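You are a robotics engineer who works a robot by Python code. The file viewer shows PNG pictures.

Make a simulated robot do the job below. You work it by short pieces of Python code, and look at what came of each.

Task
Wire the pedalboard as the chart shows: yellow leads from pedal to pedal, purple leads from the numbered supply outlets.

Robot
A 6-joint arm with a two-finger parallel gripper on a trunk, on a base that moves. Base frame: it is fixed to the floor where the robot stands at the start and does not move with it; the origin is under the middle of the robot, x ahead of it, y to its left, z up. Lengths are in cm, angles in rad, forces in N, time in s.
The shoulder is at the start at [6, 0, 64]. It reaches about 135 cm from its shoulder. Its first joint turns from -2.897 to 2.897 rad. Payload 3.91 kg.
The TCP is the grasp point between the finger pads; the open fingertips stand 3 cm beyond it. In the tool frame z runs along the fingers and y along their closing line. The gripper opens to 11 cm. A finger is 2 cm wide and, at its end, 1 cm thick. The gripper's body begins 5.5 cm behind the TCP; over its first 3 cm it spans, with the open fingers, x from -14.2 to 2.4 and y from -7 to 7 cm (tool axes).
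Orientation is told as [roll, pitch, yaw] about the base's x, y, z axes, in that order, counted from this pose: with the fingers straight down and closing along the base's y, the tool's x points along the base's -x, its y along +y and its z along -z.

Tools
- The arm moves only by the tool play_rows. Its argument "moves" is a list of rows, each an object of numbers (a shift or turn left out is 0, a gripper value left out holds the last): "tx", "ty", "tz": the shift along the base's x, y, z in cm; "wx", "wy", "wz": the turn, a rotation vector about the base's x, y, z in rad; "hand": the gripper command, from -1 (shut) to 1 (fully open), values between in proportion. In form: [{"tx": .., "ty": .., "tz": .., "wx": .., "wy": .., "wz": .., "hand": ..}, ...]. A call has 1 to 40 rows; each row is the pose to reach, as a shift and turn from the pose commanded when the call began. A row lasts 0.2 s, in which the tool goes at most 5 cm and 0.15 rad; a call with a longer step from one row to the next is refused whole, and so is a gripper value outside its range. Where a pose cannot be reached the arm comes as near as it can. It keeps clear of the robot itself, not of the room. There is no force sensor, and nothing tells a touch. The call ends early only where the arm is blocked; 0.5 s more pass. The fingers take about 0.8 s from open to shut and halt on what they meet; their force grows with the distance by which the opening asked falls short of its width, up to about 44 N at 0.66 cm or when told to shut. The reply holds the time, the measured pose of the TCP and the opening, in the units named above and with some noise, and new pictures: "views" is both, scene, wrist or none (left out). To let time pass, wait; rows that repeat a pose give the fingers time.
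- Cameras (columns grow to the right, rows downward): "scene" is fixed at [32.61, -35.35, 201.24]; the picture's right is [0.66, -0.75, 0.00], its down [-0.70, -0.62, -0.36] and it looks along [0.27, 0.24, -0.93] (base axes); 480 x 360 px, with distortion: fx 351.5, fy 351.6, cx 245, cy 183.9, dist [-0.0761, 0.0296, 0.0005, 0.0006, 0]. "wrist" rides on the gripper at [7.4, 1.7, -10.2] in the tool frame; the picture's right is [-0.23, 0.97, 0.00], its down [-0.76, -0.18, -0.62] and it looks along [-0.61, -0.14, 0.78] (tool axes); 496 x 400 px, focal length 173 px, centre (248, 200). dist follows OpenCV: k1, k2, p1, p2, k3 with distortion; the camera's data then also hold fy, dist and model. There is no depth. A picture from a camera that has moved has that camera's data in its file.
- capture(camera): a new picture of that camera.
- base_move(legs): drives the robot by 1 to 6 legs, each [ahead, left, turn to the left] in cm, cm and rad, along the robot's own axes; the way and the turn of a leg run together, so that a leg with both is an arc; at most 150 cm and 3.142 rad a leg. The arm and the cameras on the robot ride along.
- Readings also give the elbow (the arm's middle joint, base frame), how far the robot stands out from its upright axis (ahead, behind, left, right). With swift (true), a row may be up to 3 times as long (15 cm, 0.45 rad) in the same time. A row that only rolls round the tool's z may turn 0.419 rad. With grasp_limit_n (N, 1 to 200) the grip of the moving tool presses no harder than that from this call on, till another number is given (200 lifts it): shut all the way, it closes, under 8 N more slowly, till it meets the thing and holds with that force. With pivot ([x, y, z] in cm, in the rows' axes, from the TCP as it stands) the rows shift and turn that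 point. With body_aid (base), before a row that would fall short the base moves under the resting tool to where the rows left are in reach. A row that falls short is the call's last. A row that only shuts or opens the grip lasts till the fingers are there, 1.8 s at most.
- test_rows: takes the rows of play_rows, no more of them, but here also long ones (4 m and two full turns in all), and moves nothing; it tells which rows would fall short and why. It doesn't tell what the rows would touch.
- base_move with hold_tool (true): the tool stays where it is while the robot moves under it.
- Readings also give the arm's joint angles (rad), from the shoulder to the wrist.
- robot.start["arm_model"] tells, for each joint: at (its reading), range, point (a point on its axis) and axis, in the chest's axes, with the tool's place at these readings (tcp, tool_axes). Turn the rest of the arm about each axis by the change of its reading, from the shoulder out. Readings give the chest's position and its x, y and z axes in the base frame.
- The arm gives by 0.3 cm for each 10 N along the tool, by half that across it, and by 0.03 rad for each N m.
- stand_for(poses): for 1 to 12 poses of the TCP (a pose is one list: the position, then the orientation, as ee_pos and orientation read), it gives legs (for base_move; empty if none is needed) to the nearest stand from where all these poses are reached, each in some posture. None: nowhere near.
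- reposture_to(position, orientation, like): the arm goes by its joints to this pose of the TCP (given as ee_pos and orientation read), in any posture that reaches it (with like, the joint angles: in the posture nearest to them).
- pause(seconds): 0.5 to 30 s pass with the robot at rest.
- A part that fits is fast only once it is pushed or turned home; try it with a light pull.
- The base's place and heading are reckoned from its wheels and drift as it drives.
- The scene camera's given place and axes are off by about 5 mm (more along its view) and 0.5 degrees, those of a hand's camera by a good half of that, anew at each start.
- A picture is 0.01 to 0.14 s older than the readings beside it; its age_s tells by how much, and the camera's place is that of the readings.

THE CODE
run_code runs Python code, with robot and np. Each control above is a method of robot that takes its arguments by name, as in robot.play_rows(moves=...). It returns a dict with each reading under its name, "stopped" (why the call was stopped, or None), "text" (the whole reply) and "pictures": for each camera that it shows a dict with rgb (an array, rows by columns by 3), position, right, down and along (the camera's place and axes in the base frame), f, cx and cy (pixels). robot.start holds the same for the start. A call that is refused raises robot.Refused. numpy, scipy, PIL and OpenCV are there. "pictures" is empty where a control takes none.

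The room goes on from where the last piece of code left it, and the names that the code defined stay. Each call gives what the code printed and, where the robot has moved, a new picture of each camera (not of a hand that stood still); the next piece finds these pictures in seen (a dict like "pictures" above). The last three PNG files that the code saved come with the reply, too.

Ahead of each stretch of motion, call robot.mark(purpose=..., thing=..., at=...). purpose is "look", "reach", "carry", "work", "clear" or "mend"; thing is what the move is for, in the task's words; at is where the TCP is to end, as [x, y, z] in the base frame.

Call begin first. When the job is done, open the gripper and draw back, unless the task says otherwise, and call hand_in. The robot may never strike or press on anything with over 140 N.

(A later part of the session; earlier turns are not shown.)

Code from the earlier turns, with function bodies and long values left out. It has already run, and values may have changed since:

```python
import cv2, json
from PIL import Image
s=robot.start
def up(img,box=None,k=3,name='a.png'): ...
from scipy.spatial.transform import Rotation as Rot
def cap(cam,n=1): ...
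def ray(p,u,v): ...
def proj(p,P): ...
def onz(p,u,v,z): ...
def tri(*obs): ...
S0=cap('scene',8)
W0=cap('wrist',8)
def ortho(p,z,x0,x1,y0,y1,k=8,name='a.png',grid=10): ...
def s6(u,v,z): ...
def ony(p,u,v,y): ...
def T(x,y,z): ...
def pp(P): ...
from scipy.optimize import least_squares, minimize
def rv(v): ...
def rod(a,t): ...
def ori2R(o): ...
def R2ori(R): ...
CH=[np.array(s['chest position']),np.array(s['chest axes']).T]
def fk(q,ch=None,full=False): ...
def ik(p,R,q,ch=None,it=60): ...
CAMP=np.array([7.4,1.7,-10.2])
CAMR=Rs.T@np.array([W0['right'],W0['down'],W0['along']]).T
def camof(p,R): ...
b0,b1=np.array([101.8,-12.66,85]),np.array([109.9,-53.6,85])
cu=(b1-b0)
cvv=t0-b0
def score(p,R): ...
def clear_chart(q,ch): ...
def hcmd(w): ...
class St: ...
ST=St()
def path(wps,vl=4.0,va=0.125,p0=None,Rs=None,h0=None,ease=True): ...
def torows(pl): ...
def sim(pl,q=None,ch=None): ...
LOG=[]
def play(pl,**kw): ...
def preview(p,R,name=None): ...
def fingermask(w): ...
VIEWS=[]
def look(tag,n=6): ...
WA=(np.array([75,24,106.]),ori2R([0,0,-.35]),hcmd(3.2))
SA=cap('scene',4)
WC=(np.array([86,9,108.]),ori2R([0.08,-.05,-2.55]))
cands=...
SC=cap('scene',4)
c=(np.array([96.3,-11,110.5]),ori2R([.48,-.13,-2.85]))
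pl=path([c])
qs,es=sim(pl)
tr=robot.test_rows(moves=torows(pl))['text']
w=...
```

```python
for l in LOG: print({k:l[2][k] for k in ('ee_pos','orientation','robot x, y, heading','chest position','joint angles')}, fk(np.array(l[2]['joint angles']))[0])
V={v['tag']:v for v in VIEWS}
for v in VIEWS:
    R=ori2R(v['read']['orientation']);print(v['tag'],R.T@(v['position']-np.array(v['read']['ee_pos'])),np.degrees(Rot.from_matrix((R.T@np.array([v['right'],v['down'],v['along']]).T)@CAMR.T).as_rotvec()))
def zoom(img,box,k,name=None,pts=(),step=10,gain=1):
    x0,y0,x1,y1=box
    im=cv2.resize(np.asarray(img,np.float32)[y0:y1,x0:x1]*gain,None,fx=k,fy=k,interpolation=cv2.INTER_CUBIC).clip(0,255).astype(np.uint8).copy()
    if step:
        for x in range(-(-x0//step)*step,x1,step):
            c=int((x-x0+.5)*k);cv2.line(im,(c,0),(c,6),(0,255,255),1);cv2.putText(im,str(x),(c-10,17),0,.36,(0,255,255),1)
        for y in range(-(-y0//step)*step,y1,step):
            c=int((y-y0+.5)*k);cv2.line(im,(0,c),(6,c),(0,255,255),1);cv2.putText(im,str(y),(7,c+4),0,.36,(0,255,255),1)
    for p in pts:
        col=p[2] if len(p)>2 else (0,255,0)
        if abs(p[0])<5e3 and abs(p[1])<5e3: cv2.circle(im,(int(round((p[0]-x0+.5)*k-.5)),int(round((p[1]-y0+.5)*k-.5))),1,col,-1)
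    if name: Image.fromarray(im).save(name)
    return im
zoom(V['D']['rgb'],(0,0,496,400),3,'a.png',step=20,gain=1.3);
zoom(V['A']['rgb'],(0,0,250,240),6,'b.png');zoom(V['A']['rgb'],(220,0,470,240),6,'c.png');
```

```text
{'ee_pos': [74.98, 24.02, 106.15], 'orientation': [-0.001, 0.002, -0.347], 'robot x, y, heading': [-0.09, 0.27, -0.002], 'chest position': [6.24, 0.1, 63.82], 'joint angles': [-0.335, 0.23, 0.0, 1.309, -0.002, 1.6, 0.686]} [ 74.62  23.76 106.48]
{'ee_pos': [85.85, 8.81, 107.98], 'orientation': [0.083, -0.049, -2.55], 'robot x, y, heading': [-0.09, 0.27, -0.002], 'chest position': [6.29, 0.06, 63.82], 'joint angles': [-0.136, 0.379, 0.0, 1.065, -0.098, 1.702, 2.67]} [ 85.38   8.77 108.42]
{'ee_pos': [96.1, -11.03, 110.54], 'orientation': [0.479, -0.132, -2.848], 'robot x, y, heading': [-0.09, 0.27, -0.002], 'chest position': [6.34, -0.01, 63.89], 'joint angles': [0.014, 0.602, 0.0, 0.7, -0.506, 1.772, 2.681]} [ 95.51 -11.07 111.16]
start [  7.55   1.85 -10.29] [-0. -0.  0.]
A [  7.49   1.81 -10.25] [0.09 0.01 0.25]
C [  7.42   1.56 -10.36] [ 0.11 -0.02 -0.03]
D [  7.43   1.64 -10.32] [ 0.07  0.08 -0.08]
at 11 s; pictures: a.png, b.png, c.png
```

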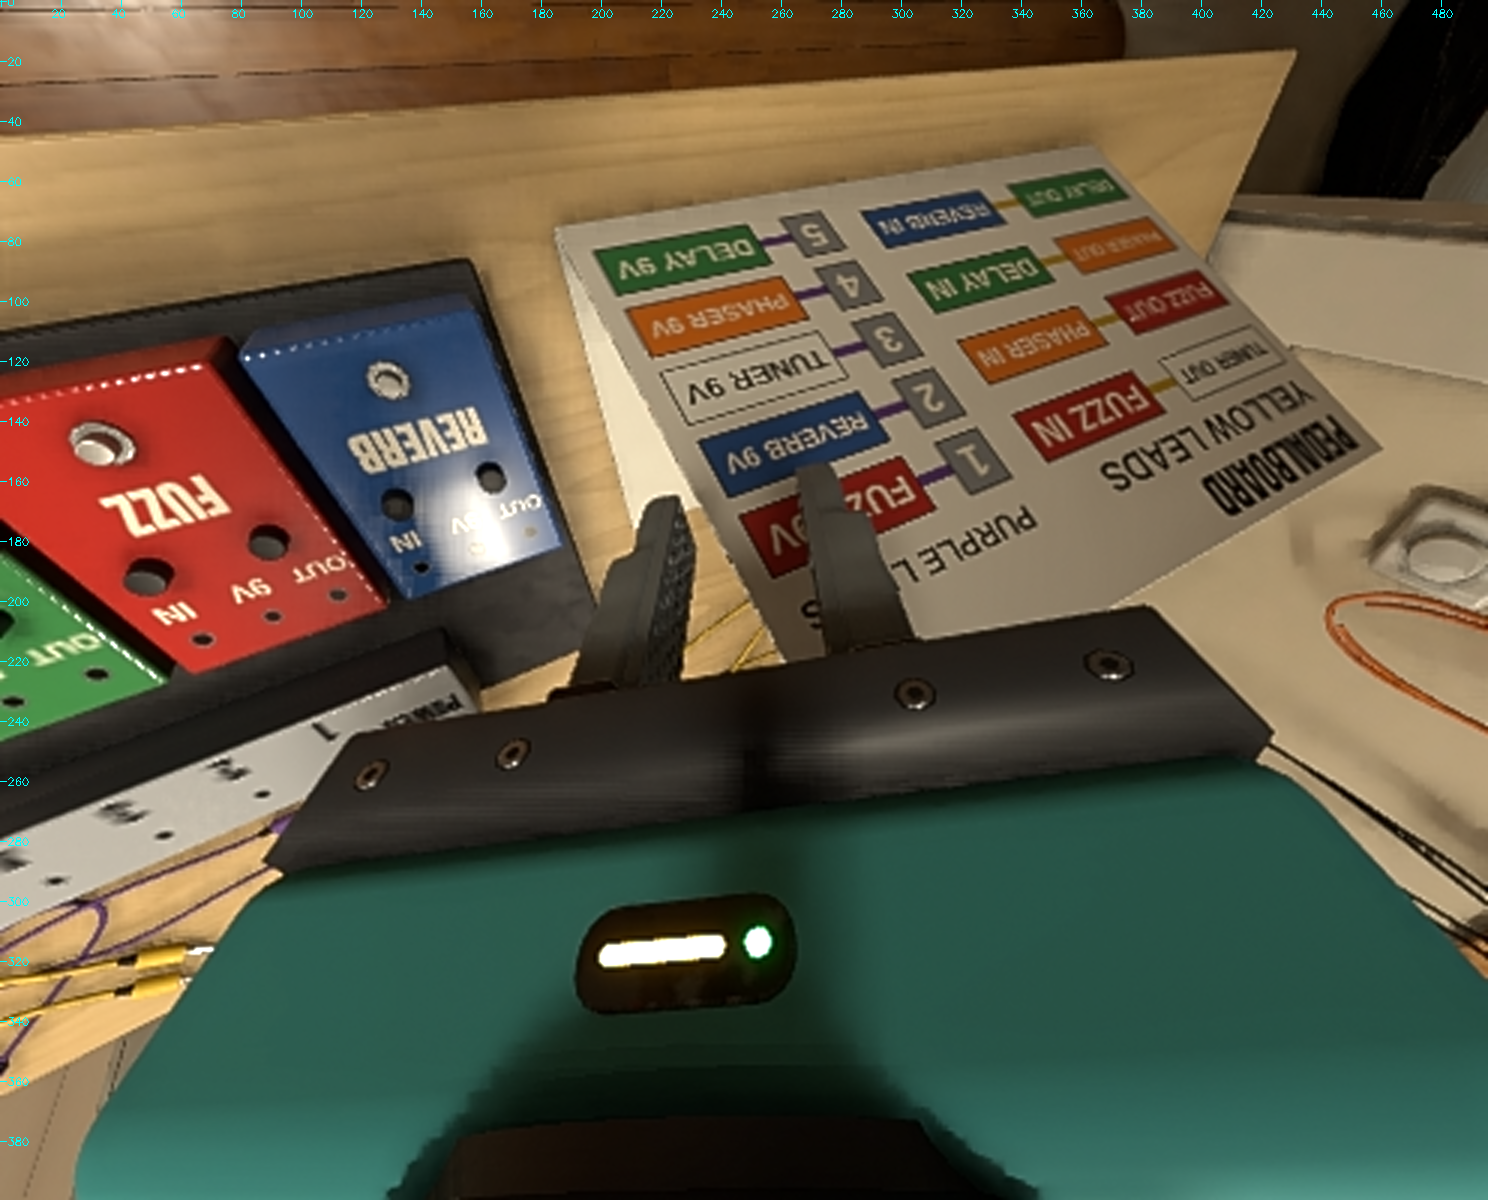

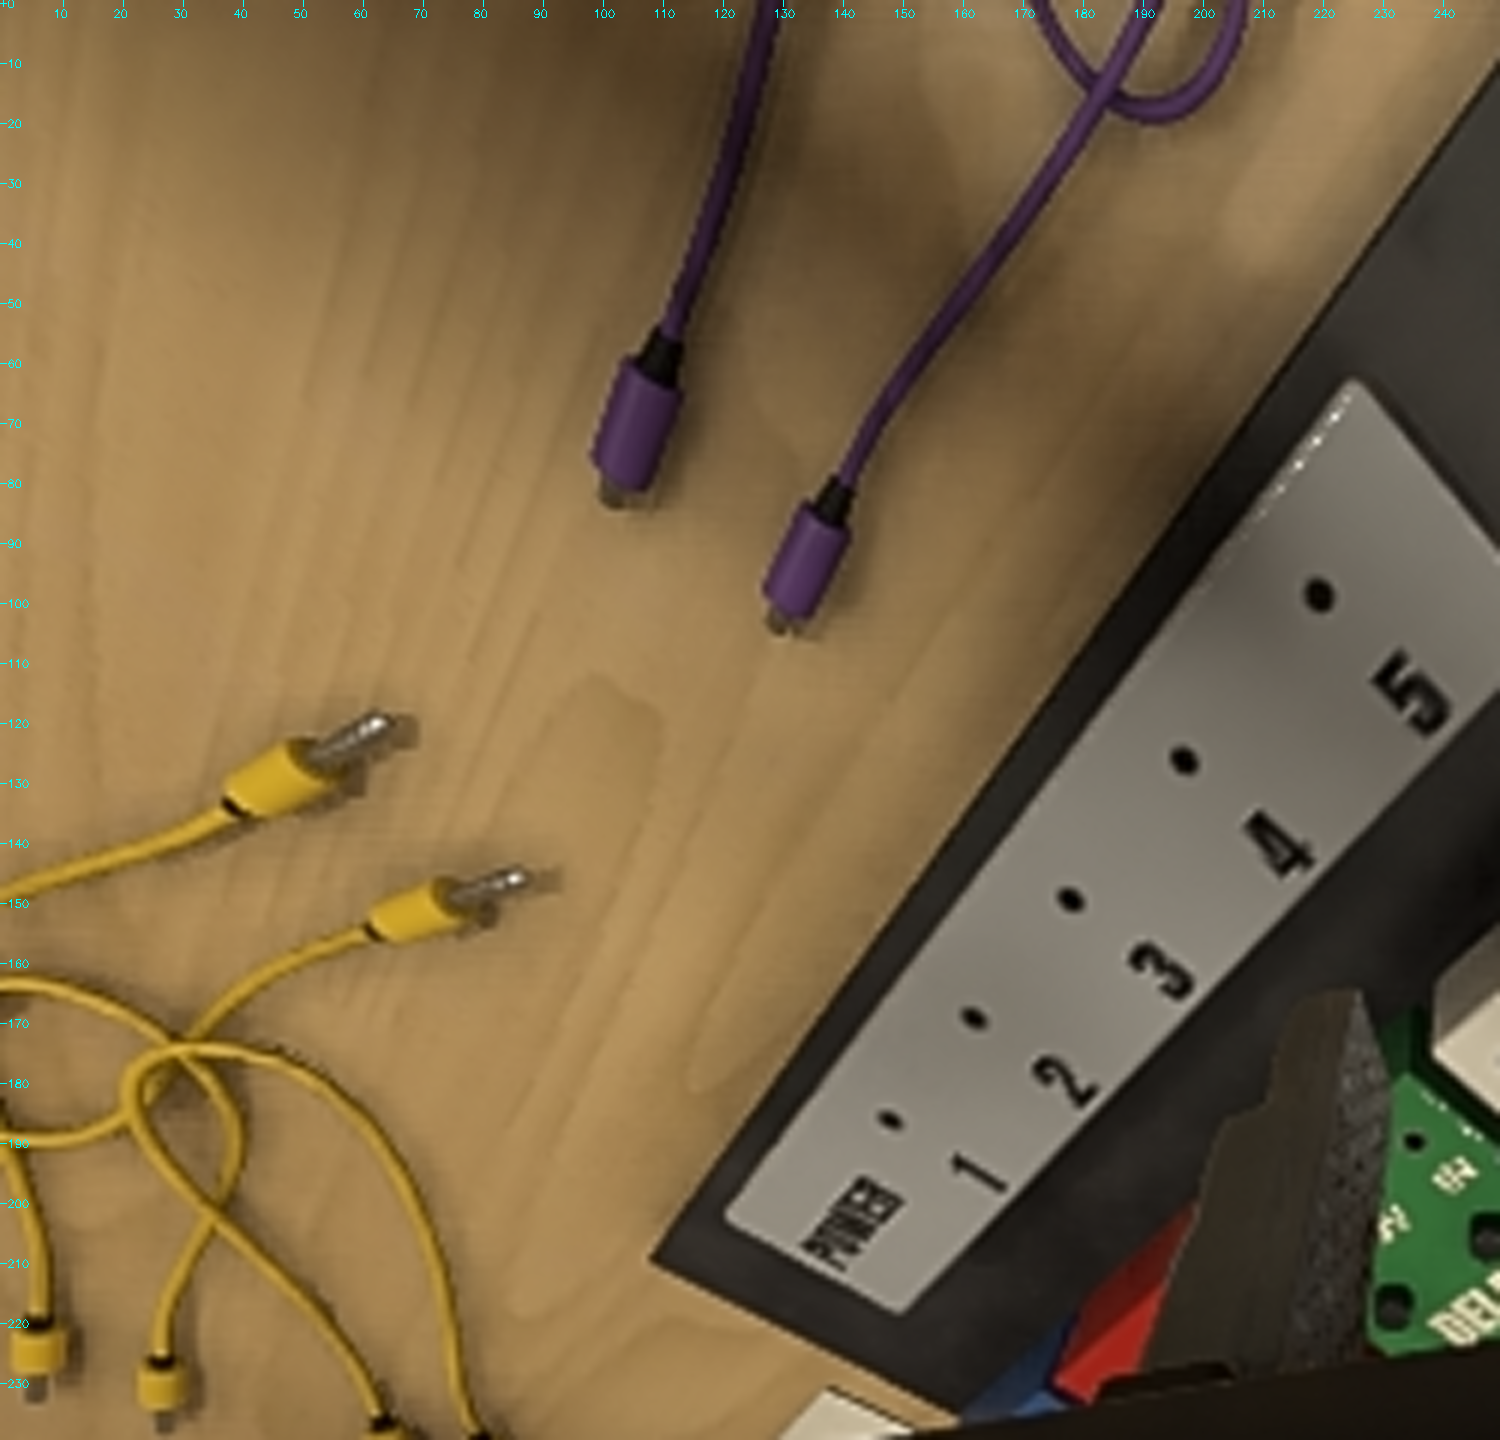

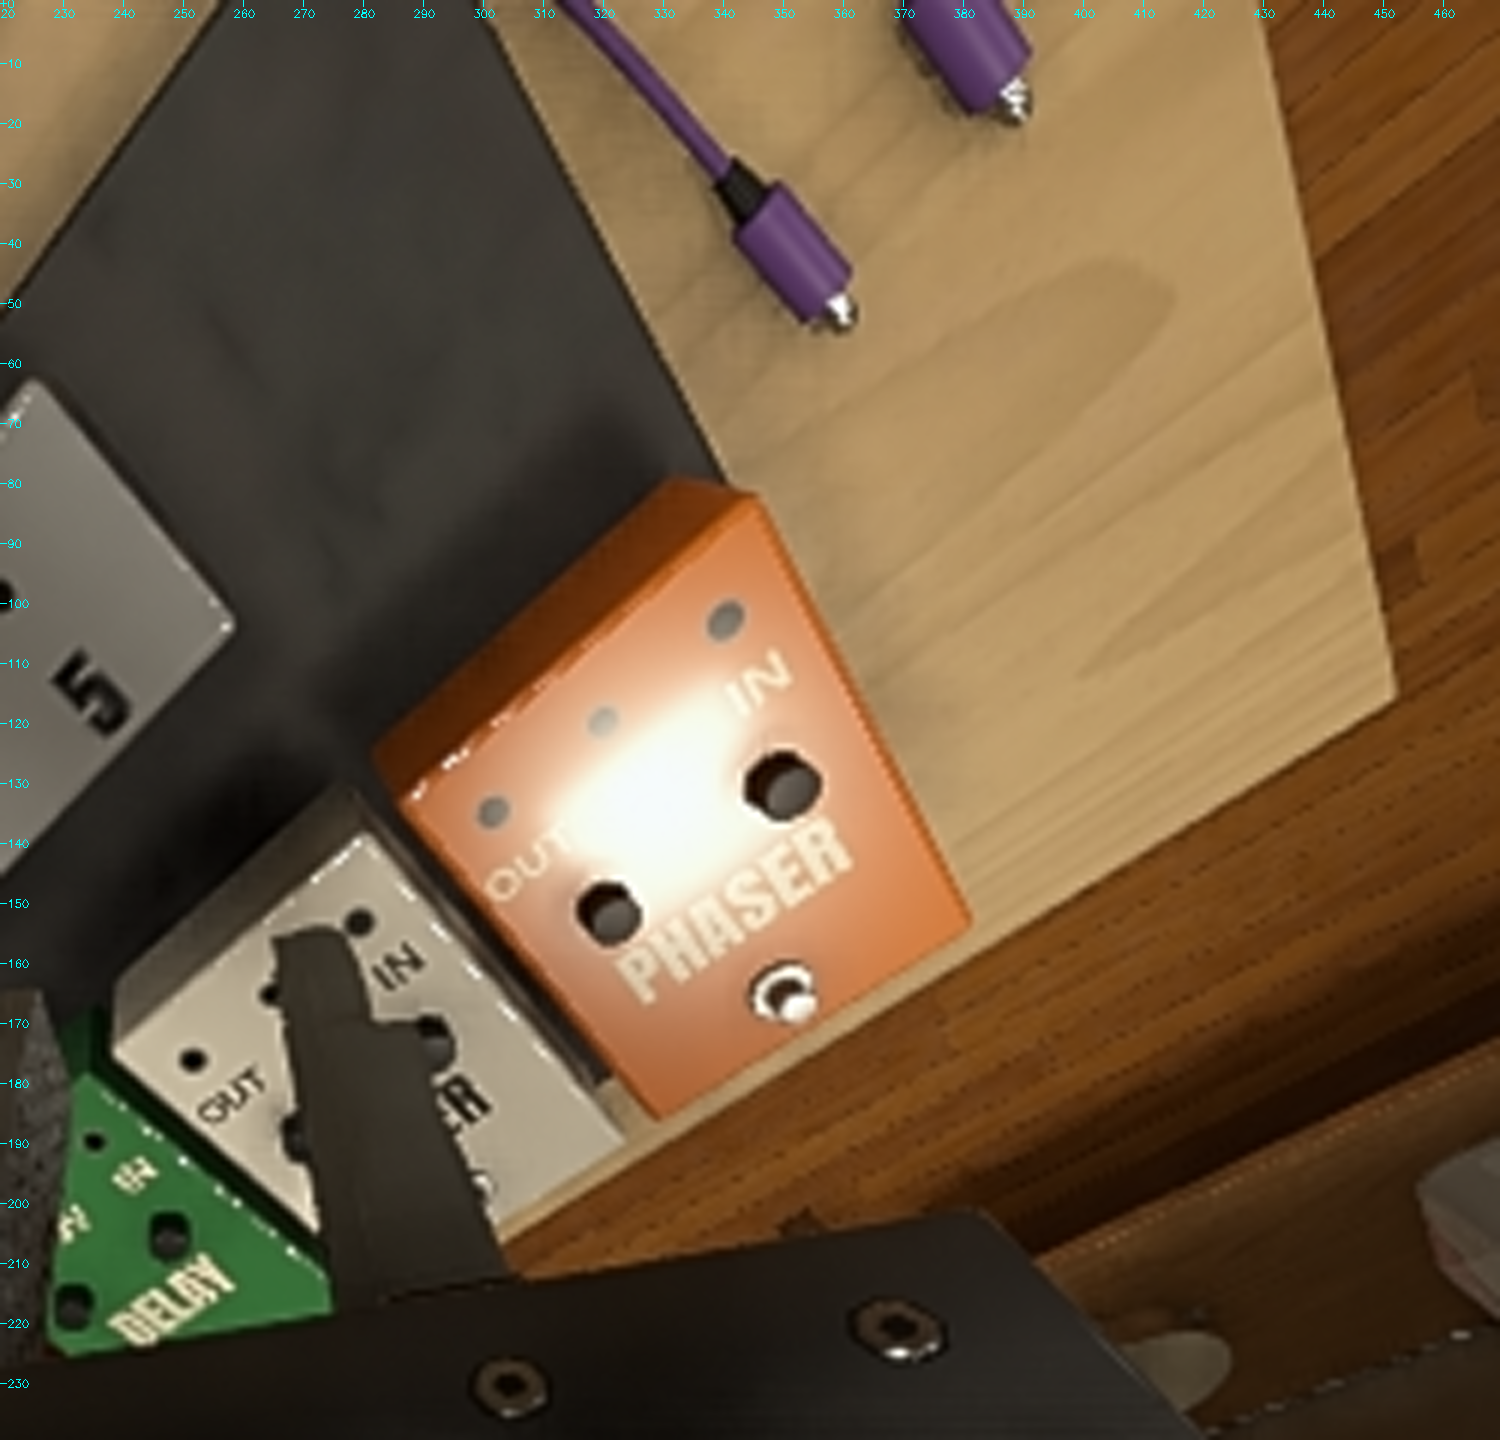

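```python
def blob(img,u,v,r=4.5,dark=True):
    g=np.asarray(img,np.float32)
    for it in range(3):
        x0,y0=int(round(u))-9,int(round(v))-9
        yy,xx=np.mgrid[y0:y0+19,x0:x0+19]
        ok=(xx>=0)&(yy>=0)&(xx<g.shape[1])&(yy<g.shape[0])
        c=g[yy.clip(0,g.shape[0]-1),xx.clip(0,g.shape[1]-1)].max(2)
        d=np.hypot(xx-u,yy-v);ring=ok&(d>r)&(d<r+1.5)
        A=np.stack([np.ones(ring.sum()),xx[ring]-u,yy[ring]-v],1);co=np.linalg.lstsq(A,c[ring],rcond=None)[0]
        bg=co[0]+co[1]*(xx-u)+co[2]*(yy-v)
        wv=(bg-c)/bg*(ok&(d<=r));wv=np.clip(wv-0.25*wv.max(),0,0.55*wv.max())
        u,v=(wv*xx).sum()/wv.sum(),(wv*yy).sum()/wv.sum()
    return u,v
OBS=[] # tag,name,u,v,sigma
def addobs(tag,d,k,off=(0,0),r=None,sg=.6):
    for n,(a,b) in d.items():
        u,v=(a+.5)/k-.5+off[0],(b+.5)/k-.5+off[1]
        if r:
            u2,v2=blob(V[tag]['rgb'],u,v,r)
            if np.hypot(u2-u,v2-v)>.7: print('moved',tag,n,u2-u,v2-v); OBS.append((tag,n,u,v,.5)); continue
            OBS.append((tag,n,u2,v2,.2))
        else: OBS.append((tag,n,u,v,sg))
V['S']=S0
addobs('A',dict(S5=(1319,595),S4=(1184,760),S3=(1070,899),S2=(974,1018),S1=(890,1120)),6,r=4)
addobs('A',dict(PhI=(725,621),Ph9=(603,721),PhO=(493,812),TuI=(359,922),TuO=(192,1060)),6,(220,0),r=4)
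addobs('A',dict(DeI=(1413,1141)),6,r=2.6)
addobs('A',dict(bNR=(650,1258),cb=(829,1388)),6);addobs('A',dict(tFL=(1397,694)),6,(220,0))
addobs('C',dict(PhI=(33,307),Ph9=(119,319),PhO=(200,330),TuI=(305,346),Tu9=(378,356),TuO=(447,366)),3,r=5)
addobs('C',dict(DeI=(538,380),De9=(600,389),DeO=(660,398),FuI=(738,409),Fu9=(792,416),FuO=(844,424),ReI=(912,434),Re9=(959,441),ReO=(1006,447),S5=(391,552),S4=(480,560),S3=(564,567),S1=(718,579)),3,r=3.6)
addobs('C',dict(cb=(1011,499),cL=(1192,185),tNL=(188,724),bNL=(211,536)),3,sg=.8)
addobs('D',dict(De9=(13,702),DeO=(96,674),FuI=(202,639),Fu9=(273,616),FuO=(338,595),ReI=(422,567),S1=(262,794),S2=(164,835),S3=(56,881)),3,r=4)
addobs('D',dict(ReO=(530,531),cL=(555,228),cT=(1383,449)),3,sg=.7)
addobs('start',dict(tNL=(815,230),bNL=(775,571)),3,sg=.8)
addobs('S',dict(PhI=(517,227),Ph9=(556,245),PhO=(595,263),TuI=(647,290),Tu9=(686,310),TuO=(726,330),S5=(563,431),S4=(629,465),S3=(697,500),S2=(765,536),S1=(834,573),ReO=(1147,542)),6,(100,50),r=1.8)
addobs('S',dict(tFL=(508,19),tNL=(10,633),bNL=(372,427),bNR=(1058,789),cb=(1194,722)),6,(100,50),sg=.5)
addobs('S',dict(cT=(1445,490)),6,(210,110),sg=.5)
# nominal camera-in-tool from all readings
CAMR0=Rot.from_matrix(np.array([ori2R(v['read']['orientation']).T@np.array([v['right'],v['down'],v['along']]).T for v in VIEWS])).mean().as_matrix();CAMP0=np.array([7.43,1.7,-10.25])
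def toolpose(v):
    M=Rot.from_matrix(np.array([v['right'],v['down'],v['along']]).T).as_matrix();R1=M@CAMR0.T;p1=v['position']-R1@CAMP0
    R2=ori2R(v['read']['orientation']);p2=np.array(v['read']['ee_pos'])
    return (p1+p2)/2,Rot.from_matrix(np.array([R1,R2])).mean().as_matrix()
def mkcam(p,R,cp,cr):
    M=R@cr;return dict(position=p+R@cp,right=M[:,0],down=M[:,1],along=M[:,2],f=172.9,cx=248.,cy=200.)
SM=Rot.from_matrix(np.array([S0['right'],S0['down'],S0['along']]).T).as_matrix()
def mkscene(x):
    M=rv(x[3:6])@SM;c={k:v for k,v in S0.items() if k not in('rgb','r')};c.update(position=S0['position']+x[:3],right=M[:,0],down=M[:,1],along=M[:,2]);return c
PTS={};EXTRA=[None]
def bundle(verbose=True):
    global CAMP,CAMR,SCN
    tags=sorted({o[0] for o in OBS}-{'S'});cnt={}
    for o in OBS: cnt[o[1]]=cnt.get(o[1],0)+1
    names=sorted(n for n in cnt if cnt[n]>1 or n in ('Re9',))
    tp={t:toolpose(V[t]) for t in tags}
    X0=[PTS[n] if n in PTS else (tri(*[(V[o[0]],o[2],o[3]) for o in OBS if o[1]==n])[0] if cnt[n]>1 else np.array([85.,-3,91])) for n in names]
    ni={n:i for i,n in enumerate(names)};grp={t:[o for o in OBS if o[0]==t and o[1] in ni] for t in tags+['S']}
    grp={t:(np.array([ni[o[1]] for o in g]),np.array([o[2:4] for o in g]),np.array([o[4] for o in g])) for t,g in grp.items()}
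    def cams(x):
        cp=CAMP0+x[:3];cr=rv(x[3:6])@CAMR0;C={'S':mkscene(x[6:12])}
        for i,t in enumerate(tags):
            d=x[12+6*i:18+6*i];C[t]=mkcam(tp[t][0]+d[:3],rv(d[3:])@tp[t][1],cp,cr)
        return C,cp,cr
    n0=12+6*len(tags)
    def f(x):
        C,cp,cr=cams(x);X=x[n0:].reshape(-1,3)
        r=[((proj(C[t],X[g[0]])-g[1])/g[2][:,None]).ravel() for t,g in grp.items()]
        r+=[x[:3]/.3,x[3:6]/.006,x[6:9]/.7,x[9:12]/.01,(x[12:n0].reshape(-1,6)/np.array([.07]*3+[.0016]*3)).ravel()]
        ped=[X[ni[n]][2] for n in names if n[:2] in('Ph','Tu','De','Fu','Re') and len(n)==3];sup=[X[ni[n]][2] for n in names if n[0]=='S']
        r+=[(np.array(ped)-np.mean(ped))/.02,(np.array(sup)-np.mean(sup))/.02]
        if EXTRA[0]: r.append(EXTRA[0](cp,cr))
        return np.concatenate(r)
    x0=np.r_[np.zeros(n0),np.ravel(X0)];sol=least_squares(f,x0,loss='soft_l1',f_scale=2,x_scale='jac');x=sol.x
    C,CAMP,CAMR=cams(x);SCN=C['S']
    for t in C: V[t]['cam']=C[t]
    for n in names: PTS[n]=x[n0:].reshape(-1,3)[ni[n]]
    sd=np.sqrt(np.diag(np.linalg.pinv(sol.jac.T@sol.jac)))
    print('cam',CAMP,'+-',sd[:3],np.degrees(x[3:6]),'+-',np.degrees(sd[3:6]),'scene',x[6:9],np.degrees(x[9:12]))
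    if verbose:
        for i,t in enumerate(tags): print(t,x[12+6*i:15+6*i],np.degrees(x[15+6*i:18+6*i]),'rms',np.sqrt(np.mean((proj(C[t],np.array(X0 if 0 else x[n0:].reshape(-1,3))[grp[t][0]])-grp[t][1])**2)).round(2))
        for n in names: print(n,PTS[n],sd[n0:].reshape(-1,3)[ni[n]])
    for o in OBS:
        if o[1] in ni:
            e=proj(C[o[0]],PTS[o[1]])[0]-o[2:4]
            if np.linalg.norm(e)/o[4]>3: print('out',o[:2],e)
bundle()
zoom(V['A']['rgb'],(170,140,320,240),9,'a.png');zoom(W0['rgb'],(120,160,220,245),12,'b.png');zoom(W0['rgb'],(300,130,420,220),12,'c.png');
```

```text
cam [  6.41   1.54 -10.45] +- [0.26 0.14 0.3 ] [-1.59  2.25 -0.59] +- [0.21 0.46 0.3 ] scene [0.16 1.22 6.45] [-1.59  1.42 -0.24]
A [-0.   -0.06 -0.11] [-0.09 -0.01  0.16] rms 0.72
C [ 0.23 -0.01  0.5 ] [ 0.01  0.17 -1.47] rms 2.5
D [-0.21  0.01 -0.08] [-0.11 -3.26  2.14] rms 3.6
start [0.   0.05 0.01] [ 0.05 -0.    0.  ] rms 0.6
De9 [82.86 12.28 89.87] [0.15 0.12 0.46]
DeI [82.72 16.6  89.87] [0.11 0.1  0.46]
DeO [83.55  9.54 89.87] [0.14 0.12 0.46]
Fu9 [85.14  2.93 89.87] [0.12 0.13 0.46]
FuI [84.47  5.73 89.87] [0.13 0.12 0.46]
FuO [85.7   0.11 89.87] [0.13 0.14 0.46]
Ph9 [79.65 33.9  89.9 ] [0.15 0.19 0.46]
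PhI [79.09 36.94 89.89] [0.16 0.22 0.46]
PhO [80.2  30.89 89.9 ] [0.14 0.17 0.46]
Re9 [86.95 -7.08 89.88] [0.16 0.19 0.46]
ReI [86.68 -3.85 89.88] [0.15 0.16 0.46]
ReO [87.58 -9.95 89.9 ] [0.19 0.23 0.46]
S1 [73.65  4.9  90.56] [0.11 0.16 0.45]
S2 [72.77  9.59 90.57] [0.13 0.15 0.45]
S3 [71.87 14.14 90.56] [0.12 0.12 0.45]
S4 [70.88 18.66 90.51] [0.12 0.1  0.45]
S5 [69.9  23.44 90.52] [0.14 0.11 0.45]
Tu9 [81.44 23.75 89.89] [0.12 0.12 0.46]
TuI [80.95 26.75 89.9 ] [0.13 0.14 0.46]
TuO [82.01 20.76 89.89] [0.12 0.11 0.46]
bNL [63.66 36.61 84.2 ] [0.22 0.24 0.55]
bNR [ 73.91 -14.06  84.  ] [0.18 0.31 0.57]
cL [103.12 -13.26  85.39] [0.36 0.33 0.7 ]
cT [ 97.   -59.48 111.38] [0.49 0.66 0.34]
cb [ 83.67 -17.56  82.36] [0.25 0.34 0.67]
tFL [91.41 52.43 87.08] [0.99 1.14 1.4 ]
tNL [38.06 44.52 81.69] [0.29 0.32 0.69]
out ('A', 'S3') [0.78 0.03]
out ('A', 'S2') [ 0.81 -0.29]
out ('A', 'TuO') [-0.87 -0.03]
out ('A', 'DeI') [-1.76  0.28]
out ('A', 'cb') [-0.64  2.88]
out ('C', 'De9') [7.31 4.93]
out ('C', 'DeO') [5.09 3.49]
out ('C', 'FuI') [2.86 1.57]
out ('C', 'Fu9') [1.67 0.34]
out ('C', 'ReI') [-0.04 -1.82]
out ('C', 'ReO') [-0.54 -0.7 ]
out ('C', 'S5') [-1.53  1.86]
out ('C', 'S4') [-1.75  1.24]
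out ('C', 'S3') [-3.41  0.41]
out ('C', 'S1') [-5.02 -0.33]
out ('C', 'cb') [-3.07 -5.26]
out ('C', 'cL') [-0.28 -8.16]
out ('D', 'FuO') [-0.1   0.77]
out ('D', 'S1') [11.4  -0.23]
out ('D', 'S2') [ 9.56 -0.12]
out ('D', 'S3') [ 8.3 -0.3]
out ('D', 'ReO') [2.5  3.13]
out ('S', 'Tu9') [0.13 0.63]
out ('S', 'TuO') [0.17 0.9 ]
out ('S', 'S3') [-0.32 -0.62]
out ('S', 'S2') [-1.14 -1.03]
out ('S', 'S1') [-1.6  -1.17]
out ('S', 'ReO') [1.12 2.9 ]
out ('S', 'tFL') [-2.97 -0.44]
at 11 s; pictures: a.png, b.png, c.png
```

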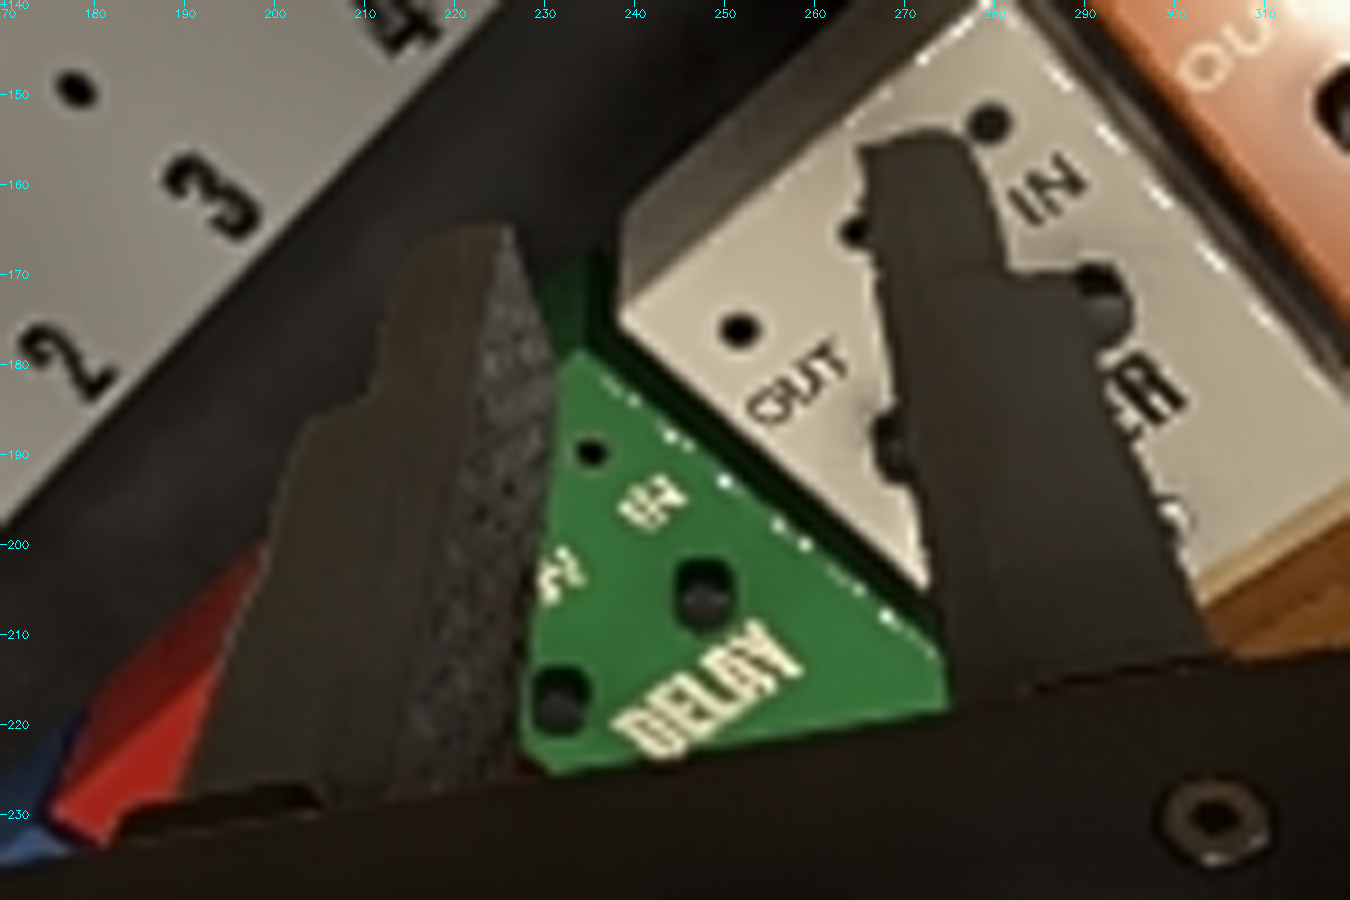

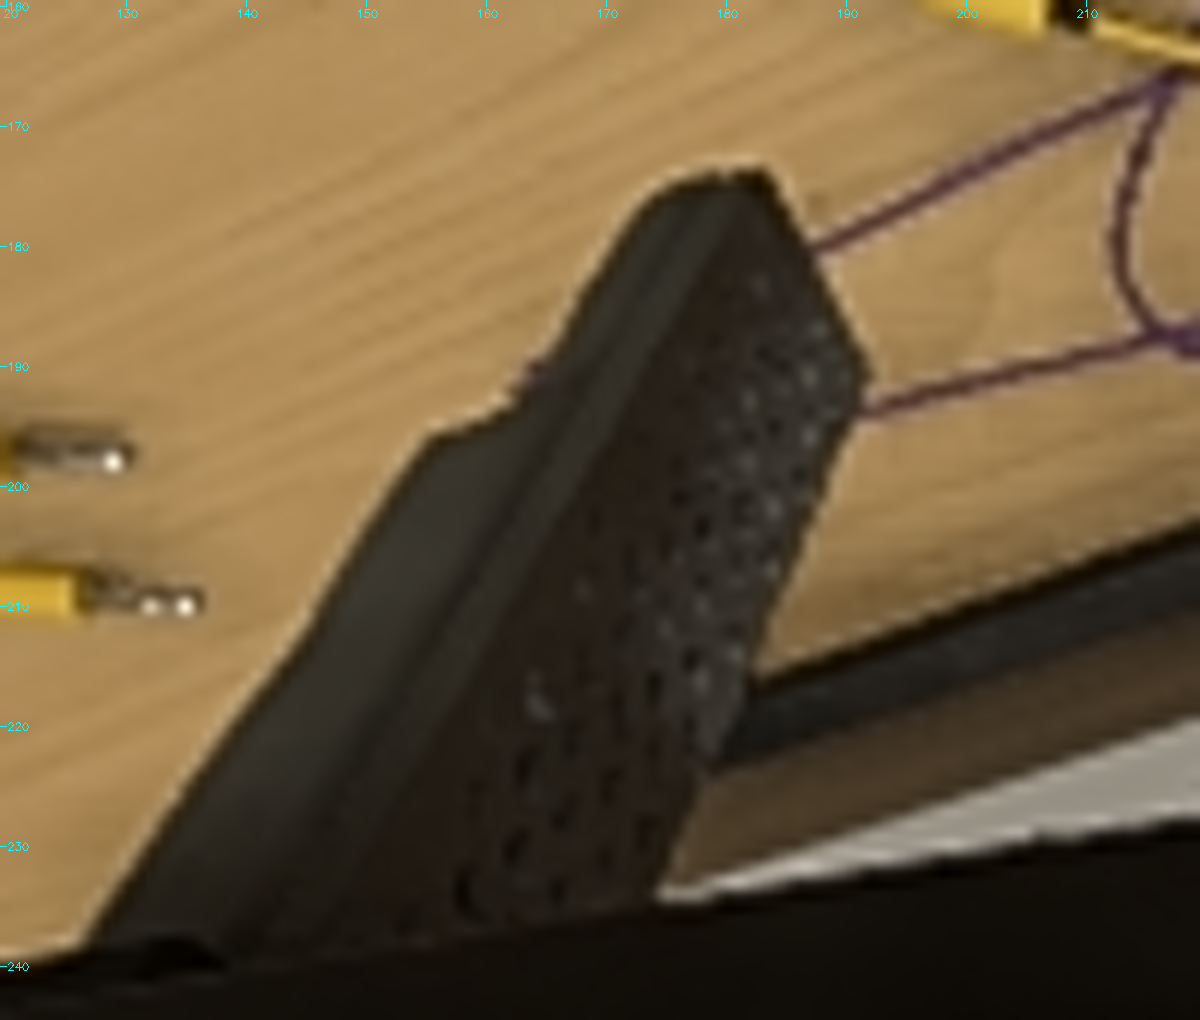

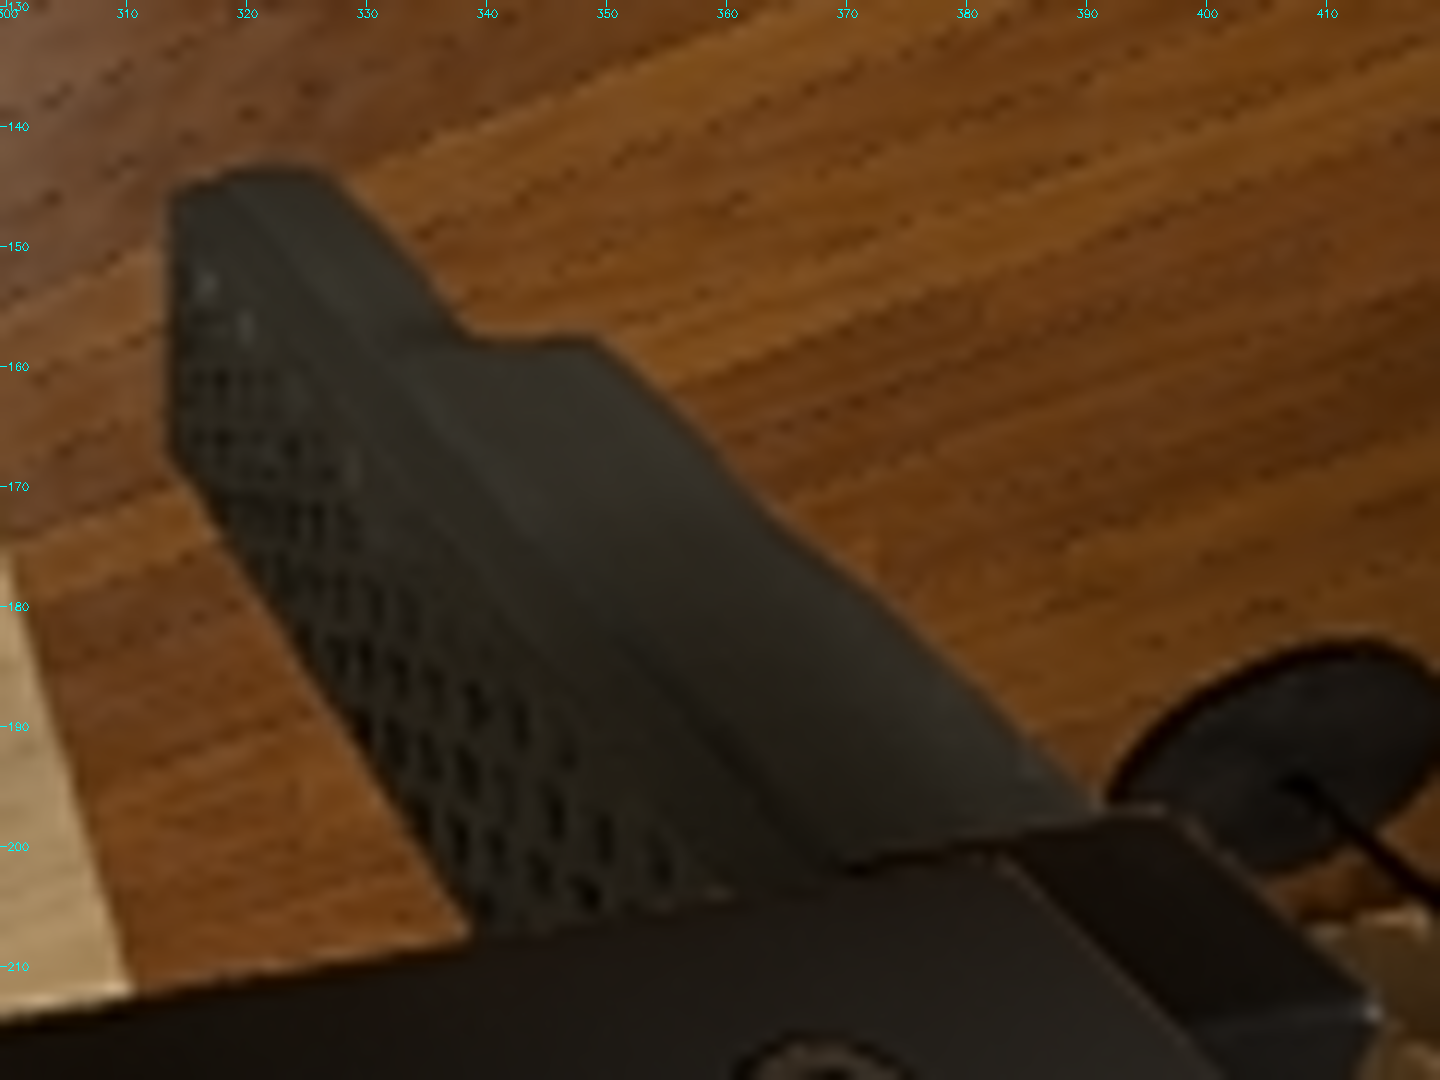

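```python
FT=[((1,-1.61,3),(226.3,164.4)),((1,1.61,3),(264.8,155.5)),((1,-5.505,3),(183.2,173.3)),((1,5.505,3),(313.3,145.2)),((-1,-5.505,3),(191.8,190.5)),((-1,5.505,3),(313.3,167.3))]
print(proj(mkcam(np.zeros(3),np.eye(3),CAMP0,CAMR0),[f[0] for f in FT])-np.array([f[1] for f in FT]))
EXTRA[0]=lambda cp,cr:((proj(mkcam(np.zeros(3),np.eye(3),cp,cr),[f[0] for f in FT])-np.array([f[1] for f in FT]))/.6).ravel()
def bundle(verbose=True):
    global CAMP,CAMR,SCN
    tags=sorted({o[0] for o in OBS}-{'S'});cnt={}
    for o in OBS: cnt[o[1]]=cnt.get(o[1],0)+1
    names=sorted(n for n in cnt if cnt[n]>1 or n in ('Re9',))
    tp={t:toolpose(V[t]) for t in tags}
    X0=[PTS[n] if n in PTS else (tri(*[(V[o[0]].get('cam',V[o[0]]),o[2],o[3]) for o in OBS if o[1]==n])[0] if cnt[n]>1 else np.array([85.,-3,91])) for n in names]
    ni={n:i for i,n in enumerate(names)};grp={t:[o for o in OBS if o[0]==t and o[1] in ni] for t in tags+['S']}
    grp={t:(np.array([ni[o[1]] for o in g]),np.array([o[2:4] for o in g]),np.array([o[4] for o in g])) for t,g in grp.items()}
    def cams(x):
        cp=CAMP0+x[:3];cr=rv(x[3:6])@CAMR0;C={'S':mkscene(x[6:12])}
        for i,t in enumerate(tags):
            d=x[12+6*i:18+6*i];C[t]=mkcam(tp[t][0]+d[:3],rv(d[3:])@tp[t][1],cp,cr)
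        return C,cp,cr
    n0=12+6*len(tags)
    def f(x):
        C,cp,cr=cams(x);X=x[n0:].reshape(-1,3)
        r=[((proj(C[t],X[g[0]])-g[1])/g[2][:,None]).ravel() for t,g in grp.items()]
        r+=[x[:3]/.3,x[3:6]/.006,x[6:9]/.7,x[9:12]/.01,(x[12:n0].reshape(-1,6)/np.array([.07]*3+[.0016]*3)).ravel()]
        for pd in ('Ph','Tu','De','Fu','Re'):
            a,b,c=[X[ni[pd+k]] for k in 'I9O'];r.append(np.r_[(a[2]-b[2])/.01,(c[2]-b[2])/.01,((a+c)/2-b)[:2]/.02])
        sup=np.array([X[ni['S%d'%k]] for k in range(1,6)]);r+=[(sup[:,2]-sup[:,2].mean())/.01,np.diff(sup[:,:2],2,axis=0).ravel()/.02]
        tb=np.array([X[ni[n]][2] for n in ('tFL','tNL')]);r.append(np.diff(tb)/.03)
        if EXTRA[0]: r.append(EXTRA[0](cp,cr))
        return np.concatenate(r)
    x0=np.r_[np.zeros(n0),np.ravel(X0)];sol=least_squares(f,x0,x_scale='jac');sol=least_squares(f,sol.x,loss='soft_l1',f_scale=2,x_scale='jac');x=sol.x
    C,CAMP,CAMR=cams(x);SCN=C['S']
    for t in C: V[t]['cam']=C[t]
    for n in names: PTS[n]=x[n0:].reshape(-1,3)[ni[n]]
    sd=np.sqrt(np.diag(np.linalg.pinv(sol.jac.T@sol.jac)))
    print('cam',CAMP,'+-',sd[:3],np.degrees(x[3:6]),'+-',np.degrees(sd[3:6]),'scene',x[6:9],np.degrees(x[9:12]))
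    if verbose:
        for i,t in enumerate(tags): print(t,x[12+6*i:15+6*i],np.degrees(x[15+6*i:18+6*i]),'rms',np.sqrt(np.mean((proj(C[t],x[n0:].reshape(-1,3)[grp[t][0]])-grp[t][1])**2)).round(2))
        for n in names: print(n,PTS[n],sd[n0:].reshape(-1,3)[ni[n]])
    print('fingers',EXTRA[0](CAMP,CAMR)[:12]*.6)
    for o in OBS:
        if o[1] in ni:
            e=proj(C[o[0]],PTS[o[1]])[0]-o[2:4]
            if np.linalg.norm(e)/o[4]>3: print('out',o[:2],e)
bundle()
```

```text
[[ 0.99  2.87]
 [-0.19  3.81]
 [ 1.91  2.96]
 [-0.22  3.78]
 [ 2.7   3.46]
 [-0.27  3.45]]
cam [  6.73   1.51 -10.26] +- [0.08 0.05 0.08] [-0.48  1.31 -0.38] +- [0.13 0.32 0.19] scene [0.6  1.77 2.35] [-0.97  0.92 -0.02]
A [ 0.04 -0.02 -0.01] [-0.03  0.01  0.12] rms 3.75
C [-0.7   0.29  0.06] [-0.01  0.15 -0.25] rms 0.39
D [ 0.04 -1.53 -0.08] [-0.03 -1.35  0.33] rms 4.33
start [0.05 0.02 0.02] [ 0.02 -0.06 -0.  ] rms 0.79
De9 [81.02 14.21 87.29] [0.17 0.13 0.19]
DeI [80.52 17.54 87.29] [0.17 0.12 0.19]
DeO [81.57 10.91 87.29] [0.17 0.14 0.19]
Fu9 [83.27  3.33 87.44] [0.18 0.15 0.19]
FuI [82.6   6.5  87.43] [0.18 0.15 0.19]
FuO [83.94  0.15 87.44] [0.18 0.17 0.19]
Ph9 [78.86 32.93 91.8 ] [0.13 0.1  0.19]
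PhI [78.31 35.74 91.8 ] [0.13 0.11 0.19]
PhO [79.41 30.14 91.8 ] [0.13 0.09 0.19]
Re9 [85.56 -7.27 87.82] [0.2  0.2  0.22]
ReI [84.94 -4.17 87.81] [0.2  0.19 0.22]
ReO [ 86.19 -10.37  87.82] [0.2  0.23 0.22]
S1 [73.49  4.96 91.65] [0.1  0.16 0.19]
S2 [72.56  9.52 91.65] [0.09 0.13 0.19]
S3 [71.64 14.07 91.66] [0.09 0.11 0.19]
S4 [70.71 18.62 91.65] [0.09 0.09 0.19]
S5 [69.79 23.18 91.65] [0.1  0.08 0.19]
Tu9 [80.71 23.51 91.7 ] [0.12 0.09 0.19]
TuI [80.17 26.31 91.71] [0.13 0.09 0.19]
TuO [81.26 20.73 91.7 ] [0.12 0.1  0.19]
bNL [63.37 35.71 86.17] [0.2  0.17 0.29]
bNR [ 73.53 -13.    86.12] [0.17 0.27 0.3 ]
cL [102.16 -15.19  81.53] [0.22 0.34 0.44]
cT [ 95.81 -56.72 111.15] [0.24 0.47 0.19]
cb [ 82.62 -16.04  84.43] [0.2  0.32 0.35]
tFL [93.42 53.88 84.05] [0.29 0.37 0.37]
tNL [38.54 43.17 84.05] [0.21 0.19 0.36]
fingers [-0.27 -0.78 -0.44 -0.07 -0.62 -0.4   0.64 -0.37  0.35  1.13  0.53  0.39]
out ('A', 'DeI') [ -0.92 -19.79]
out ('C', 'De9') [0.44 0.47]
out ('C', 'DeO') [0.33 1.25]
out ('C', 'FuI') [0.28 0.57]
out ('C', 'S1') [-0.67 -0.11]
out ('D', 'De9') [-2.35 -0.39]
out ('D', 'S1') [11.31  0.28]
out ('D', 'S2') [12.03  0.15]
out ('D', 'S3') [12.98 -0.14]
out ('S', 'S2') [-0.34 -0.5 ]
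out ('S', 'S1') [-0.6  -0.74]
out ('S', 'ReO') [ 2.11 10.45]
at 11 s; pictures: none, as the robot has not moved
```

```python
OBS[:]=[(o[0],'S%d'%(int(o[1][1])+1),*o[2:]) if o[0]=='D' and o[1][0]=='S' else o for o in OBS]
PTS.clear()
for v in VIEWS: v.pop('cam',None)
bundle()
```

```text
cam [  7.1    1.62 -10.2 ] +- [0.05 0.04 0.06] [-0.21 -0.06 -0.08] +- [0.1  0.16 0.12] scene [-0.08 -0.07  0.88] [-0.11  0.5  -0.14]
A [-0.03 -0.01  0.  ] [-0.02  0.01  0.02] rms 0.07
C [ 0.02 -0.    0.02] [-0.01 -0.02 -0.02] rms 0.1
D [-0.    0.02 -0.03] [-0.01 -0.03  0.  ] rms 0.06
start [0.02 0.   0.01] [ 0.   -0.02  0.  ] rms 0.19
De9 [82.97 13.7  91.32] [0.05 0.05 0.11]
DeI [82.42 16.54 91.32] [0.06 0.05 0.11]
DeO [83.53 10.85 91.32] [0.05 0.05 0.11]
Fu9 [84.81  4.09 91.3 ] [0.06 0.05 0.1 ]
FuI [84.27  6.94 91.3 ] [0.06 0.05 0.1 ]
FuO [85.36  1.24 91.3 ] [0.06 0.06 0.1 ]
Ph9 [79.26 32.9  91.33] [0.07 0.07 0.11]
PhI [78.71 35.76 91.33] [0.08 0.08 0.11]
PhO [79.82 30.06 91.33] [0.07 0.07 0.11]
Re9 [86.66 -5.53 91.27] [0.06 0.07 0.11]
ReI [86.11 -2.68 91.27] [0.06 0.06 0.11]
ReO [87.21 -8.38 91.27] [0.07 0.08 0.11]
S1 [73.53  4.27 91.34] [0.06 0.06 0.11]
S2 [72.63  8.97 91.34] [0.05 0.05 0.11]
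S3 [71.73 13.67 91.34] [0.06 0.05 0.11]
S4 [70.82 18.37 91.34] [0.06 0.05 0.11]
S5 [69.92 23.06 91.34] [0.06 0.06 0.11]
Tu9 [81.12 23.3  91.34] [0.06 0.06 0.11]
TuI [80.57 26.13 91.34] [0.06 0.06 0.11]
TuO [81.67 20.46 91.34] [0.06 0.06 0.11]
bNL [63.8  35.4  86.33] [0.16 0.14 0.22]
bNR [ 73.46 -13.41  86.47] [0.13 0.18 0.23]
cL [101.27 -12.84  85.44] [0.11 0.17 0.31]
cT [ 94.7  -56.97 111.15] [0.18 0.26 0.17]
cb [ 82.66 -16.56  84.87] [0.13 0.18 0.24]
tFL [93.65 53.31 84.54] [0.25 0.26 0.28]
tNL [39.01 42.9  84.54] [0.15 0.16 0.28]
fingers [-0.11 -0.51 -0.64  0.16  0.07 -0.12  0.13 -0.21  1.13  0.9   0.01  0.13]
at 11 s; pictures: none, as the robot has not moved
```

```python
SD=cap('scene',6)
def boxpts(c,hs,ang):
    Rb=rod(np.array([0,1.,0]),ang)
    return np.array([np.array(c)+Rb@(np.array([i,j,k])*hs) for i in(-1,1) for j in(-1,1) for k in(-1,1)])
ED=[(a,b) for a in range(8) for b in range(a+1,8) if bin(a^b).count('1')==1]
def showhand(items,boxes,k=7,name='a.png'):
    out=[]
    for img,(p,R) in items:
        c=proj(SCN,p+R@np.array([-4,0,-8]))[0];x0,y0=int(c[0]-50),max(0,int(c[1]-45))
        im=zoom(img,(x0,y0,x0+100,y0+90),k,gain=1.5)
        f=lambda P:tuple(int(t) for t in (proj(SCN,p+R@P)[0]-[x0,y0]+.5)*k)
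        for B in boxes:
            for a,b in ED: cv2.line(im,f(B[a]),f(B[b]),(0,255,0),1)
        cv2.circle(im,f(CAMP),4,(255,255,0),-1)
        out.append(im)
    Image.fromarray(np.vstack([np.hstack(out[:2]),np.hstack(out[2:])])).save(name)
HI=[(S0['rgb'],toolpose(V['start'])),(SA['rgb'],toolpose(V['A'])),(SC['rgb'],toolpose(V['C'])),(SD['rgb'],toolpose(V['D']))]
showhand(HI,[boxpts((-12,0,-9.5),np.array([1.3,3,3.]),0),boxpts((0,0,-1.25),np.array([1,2.6,4.25]),0)])
showhand(HI,[],name='b.png')
```

```text
at 11 s; pictures: a.png, b.png
```

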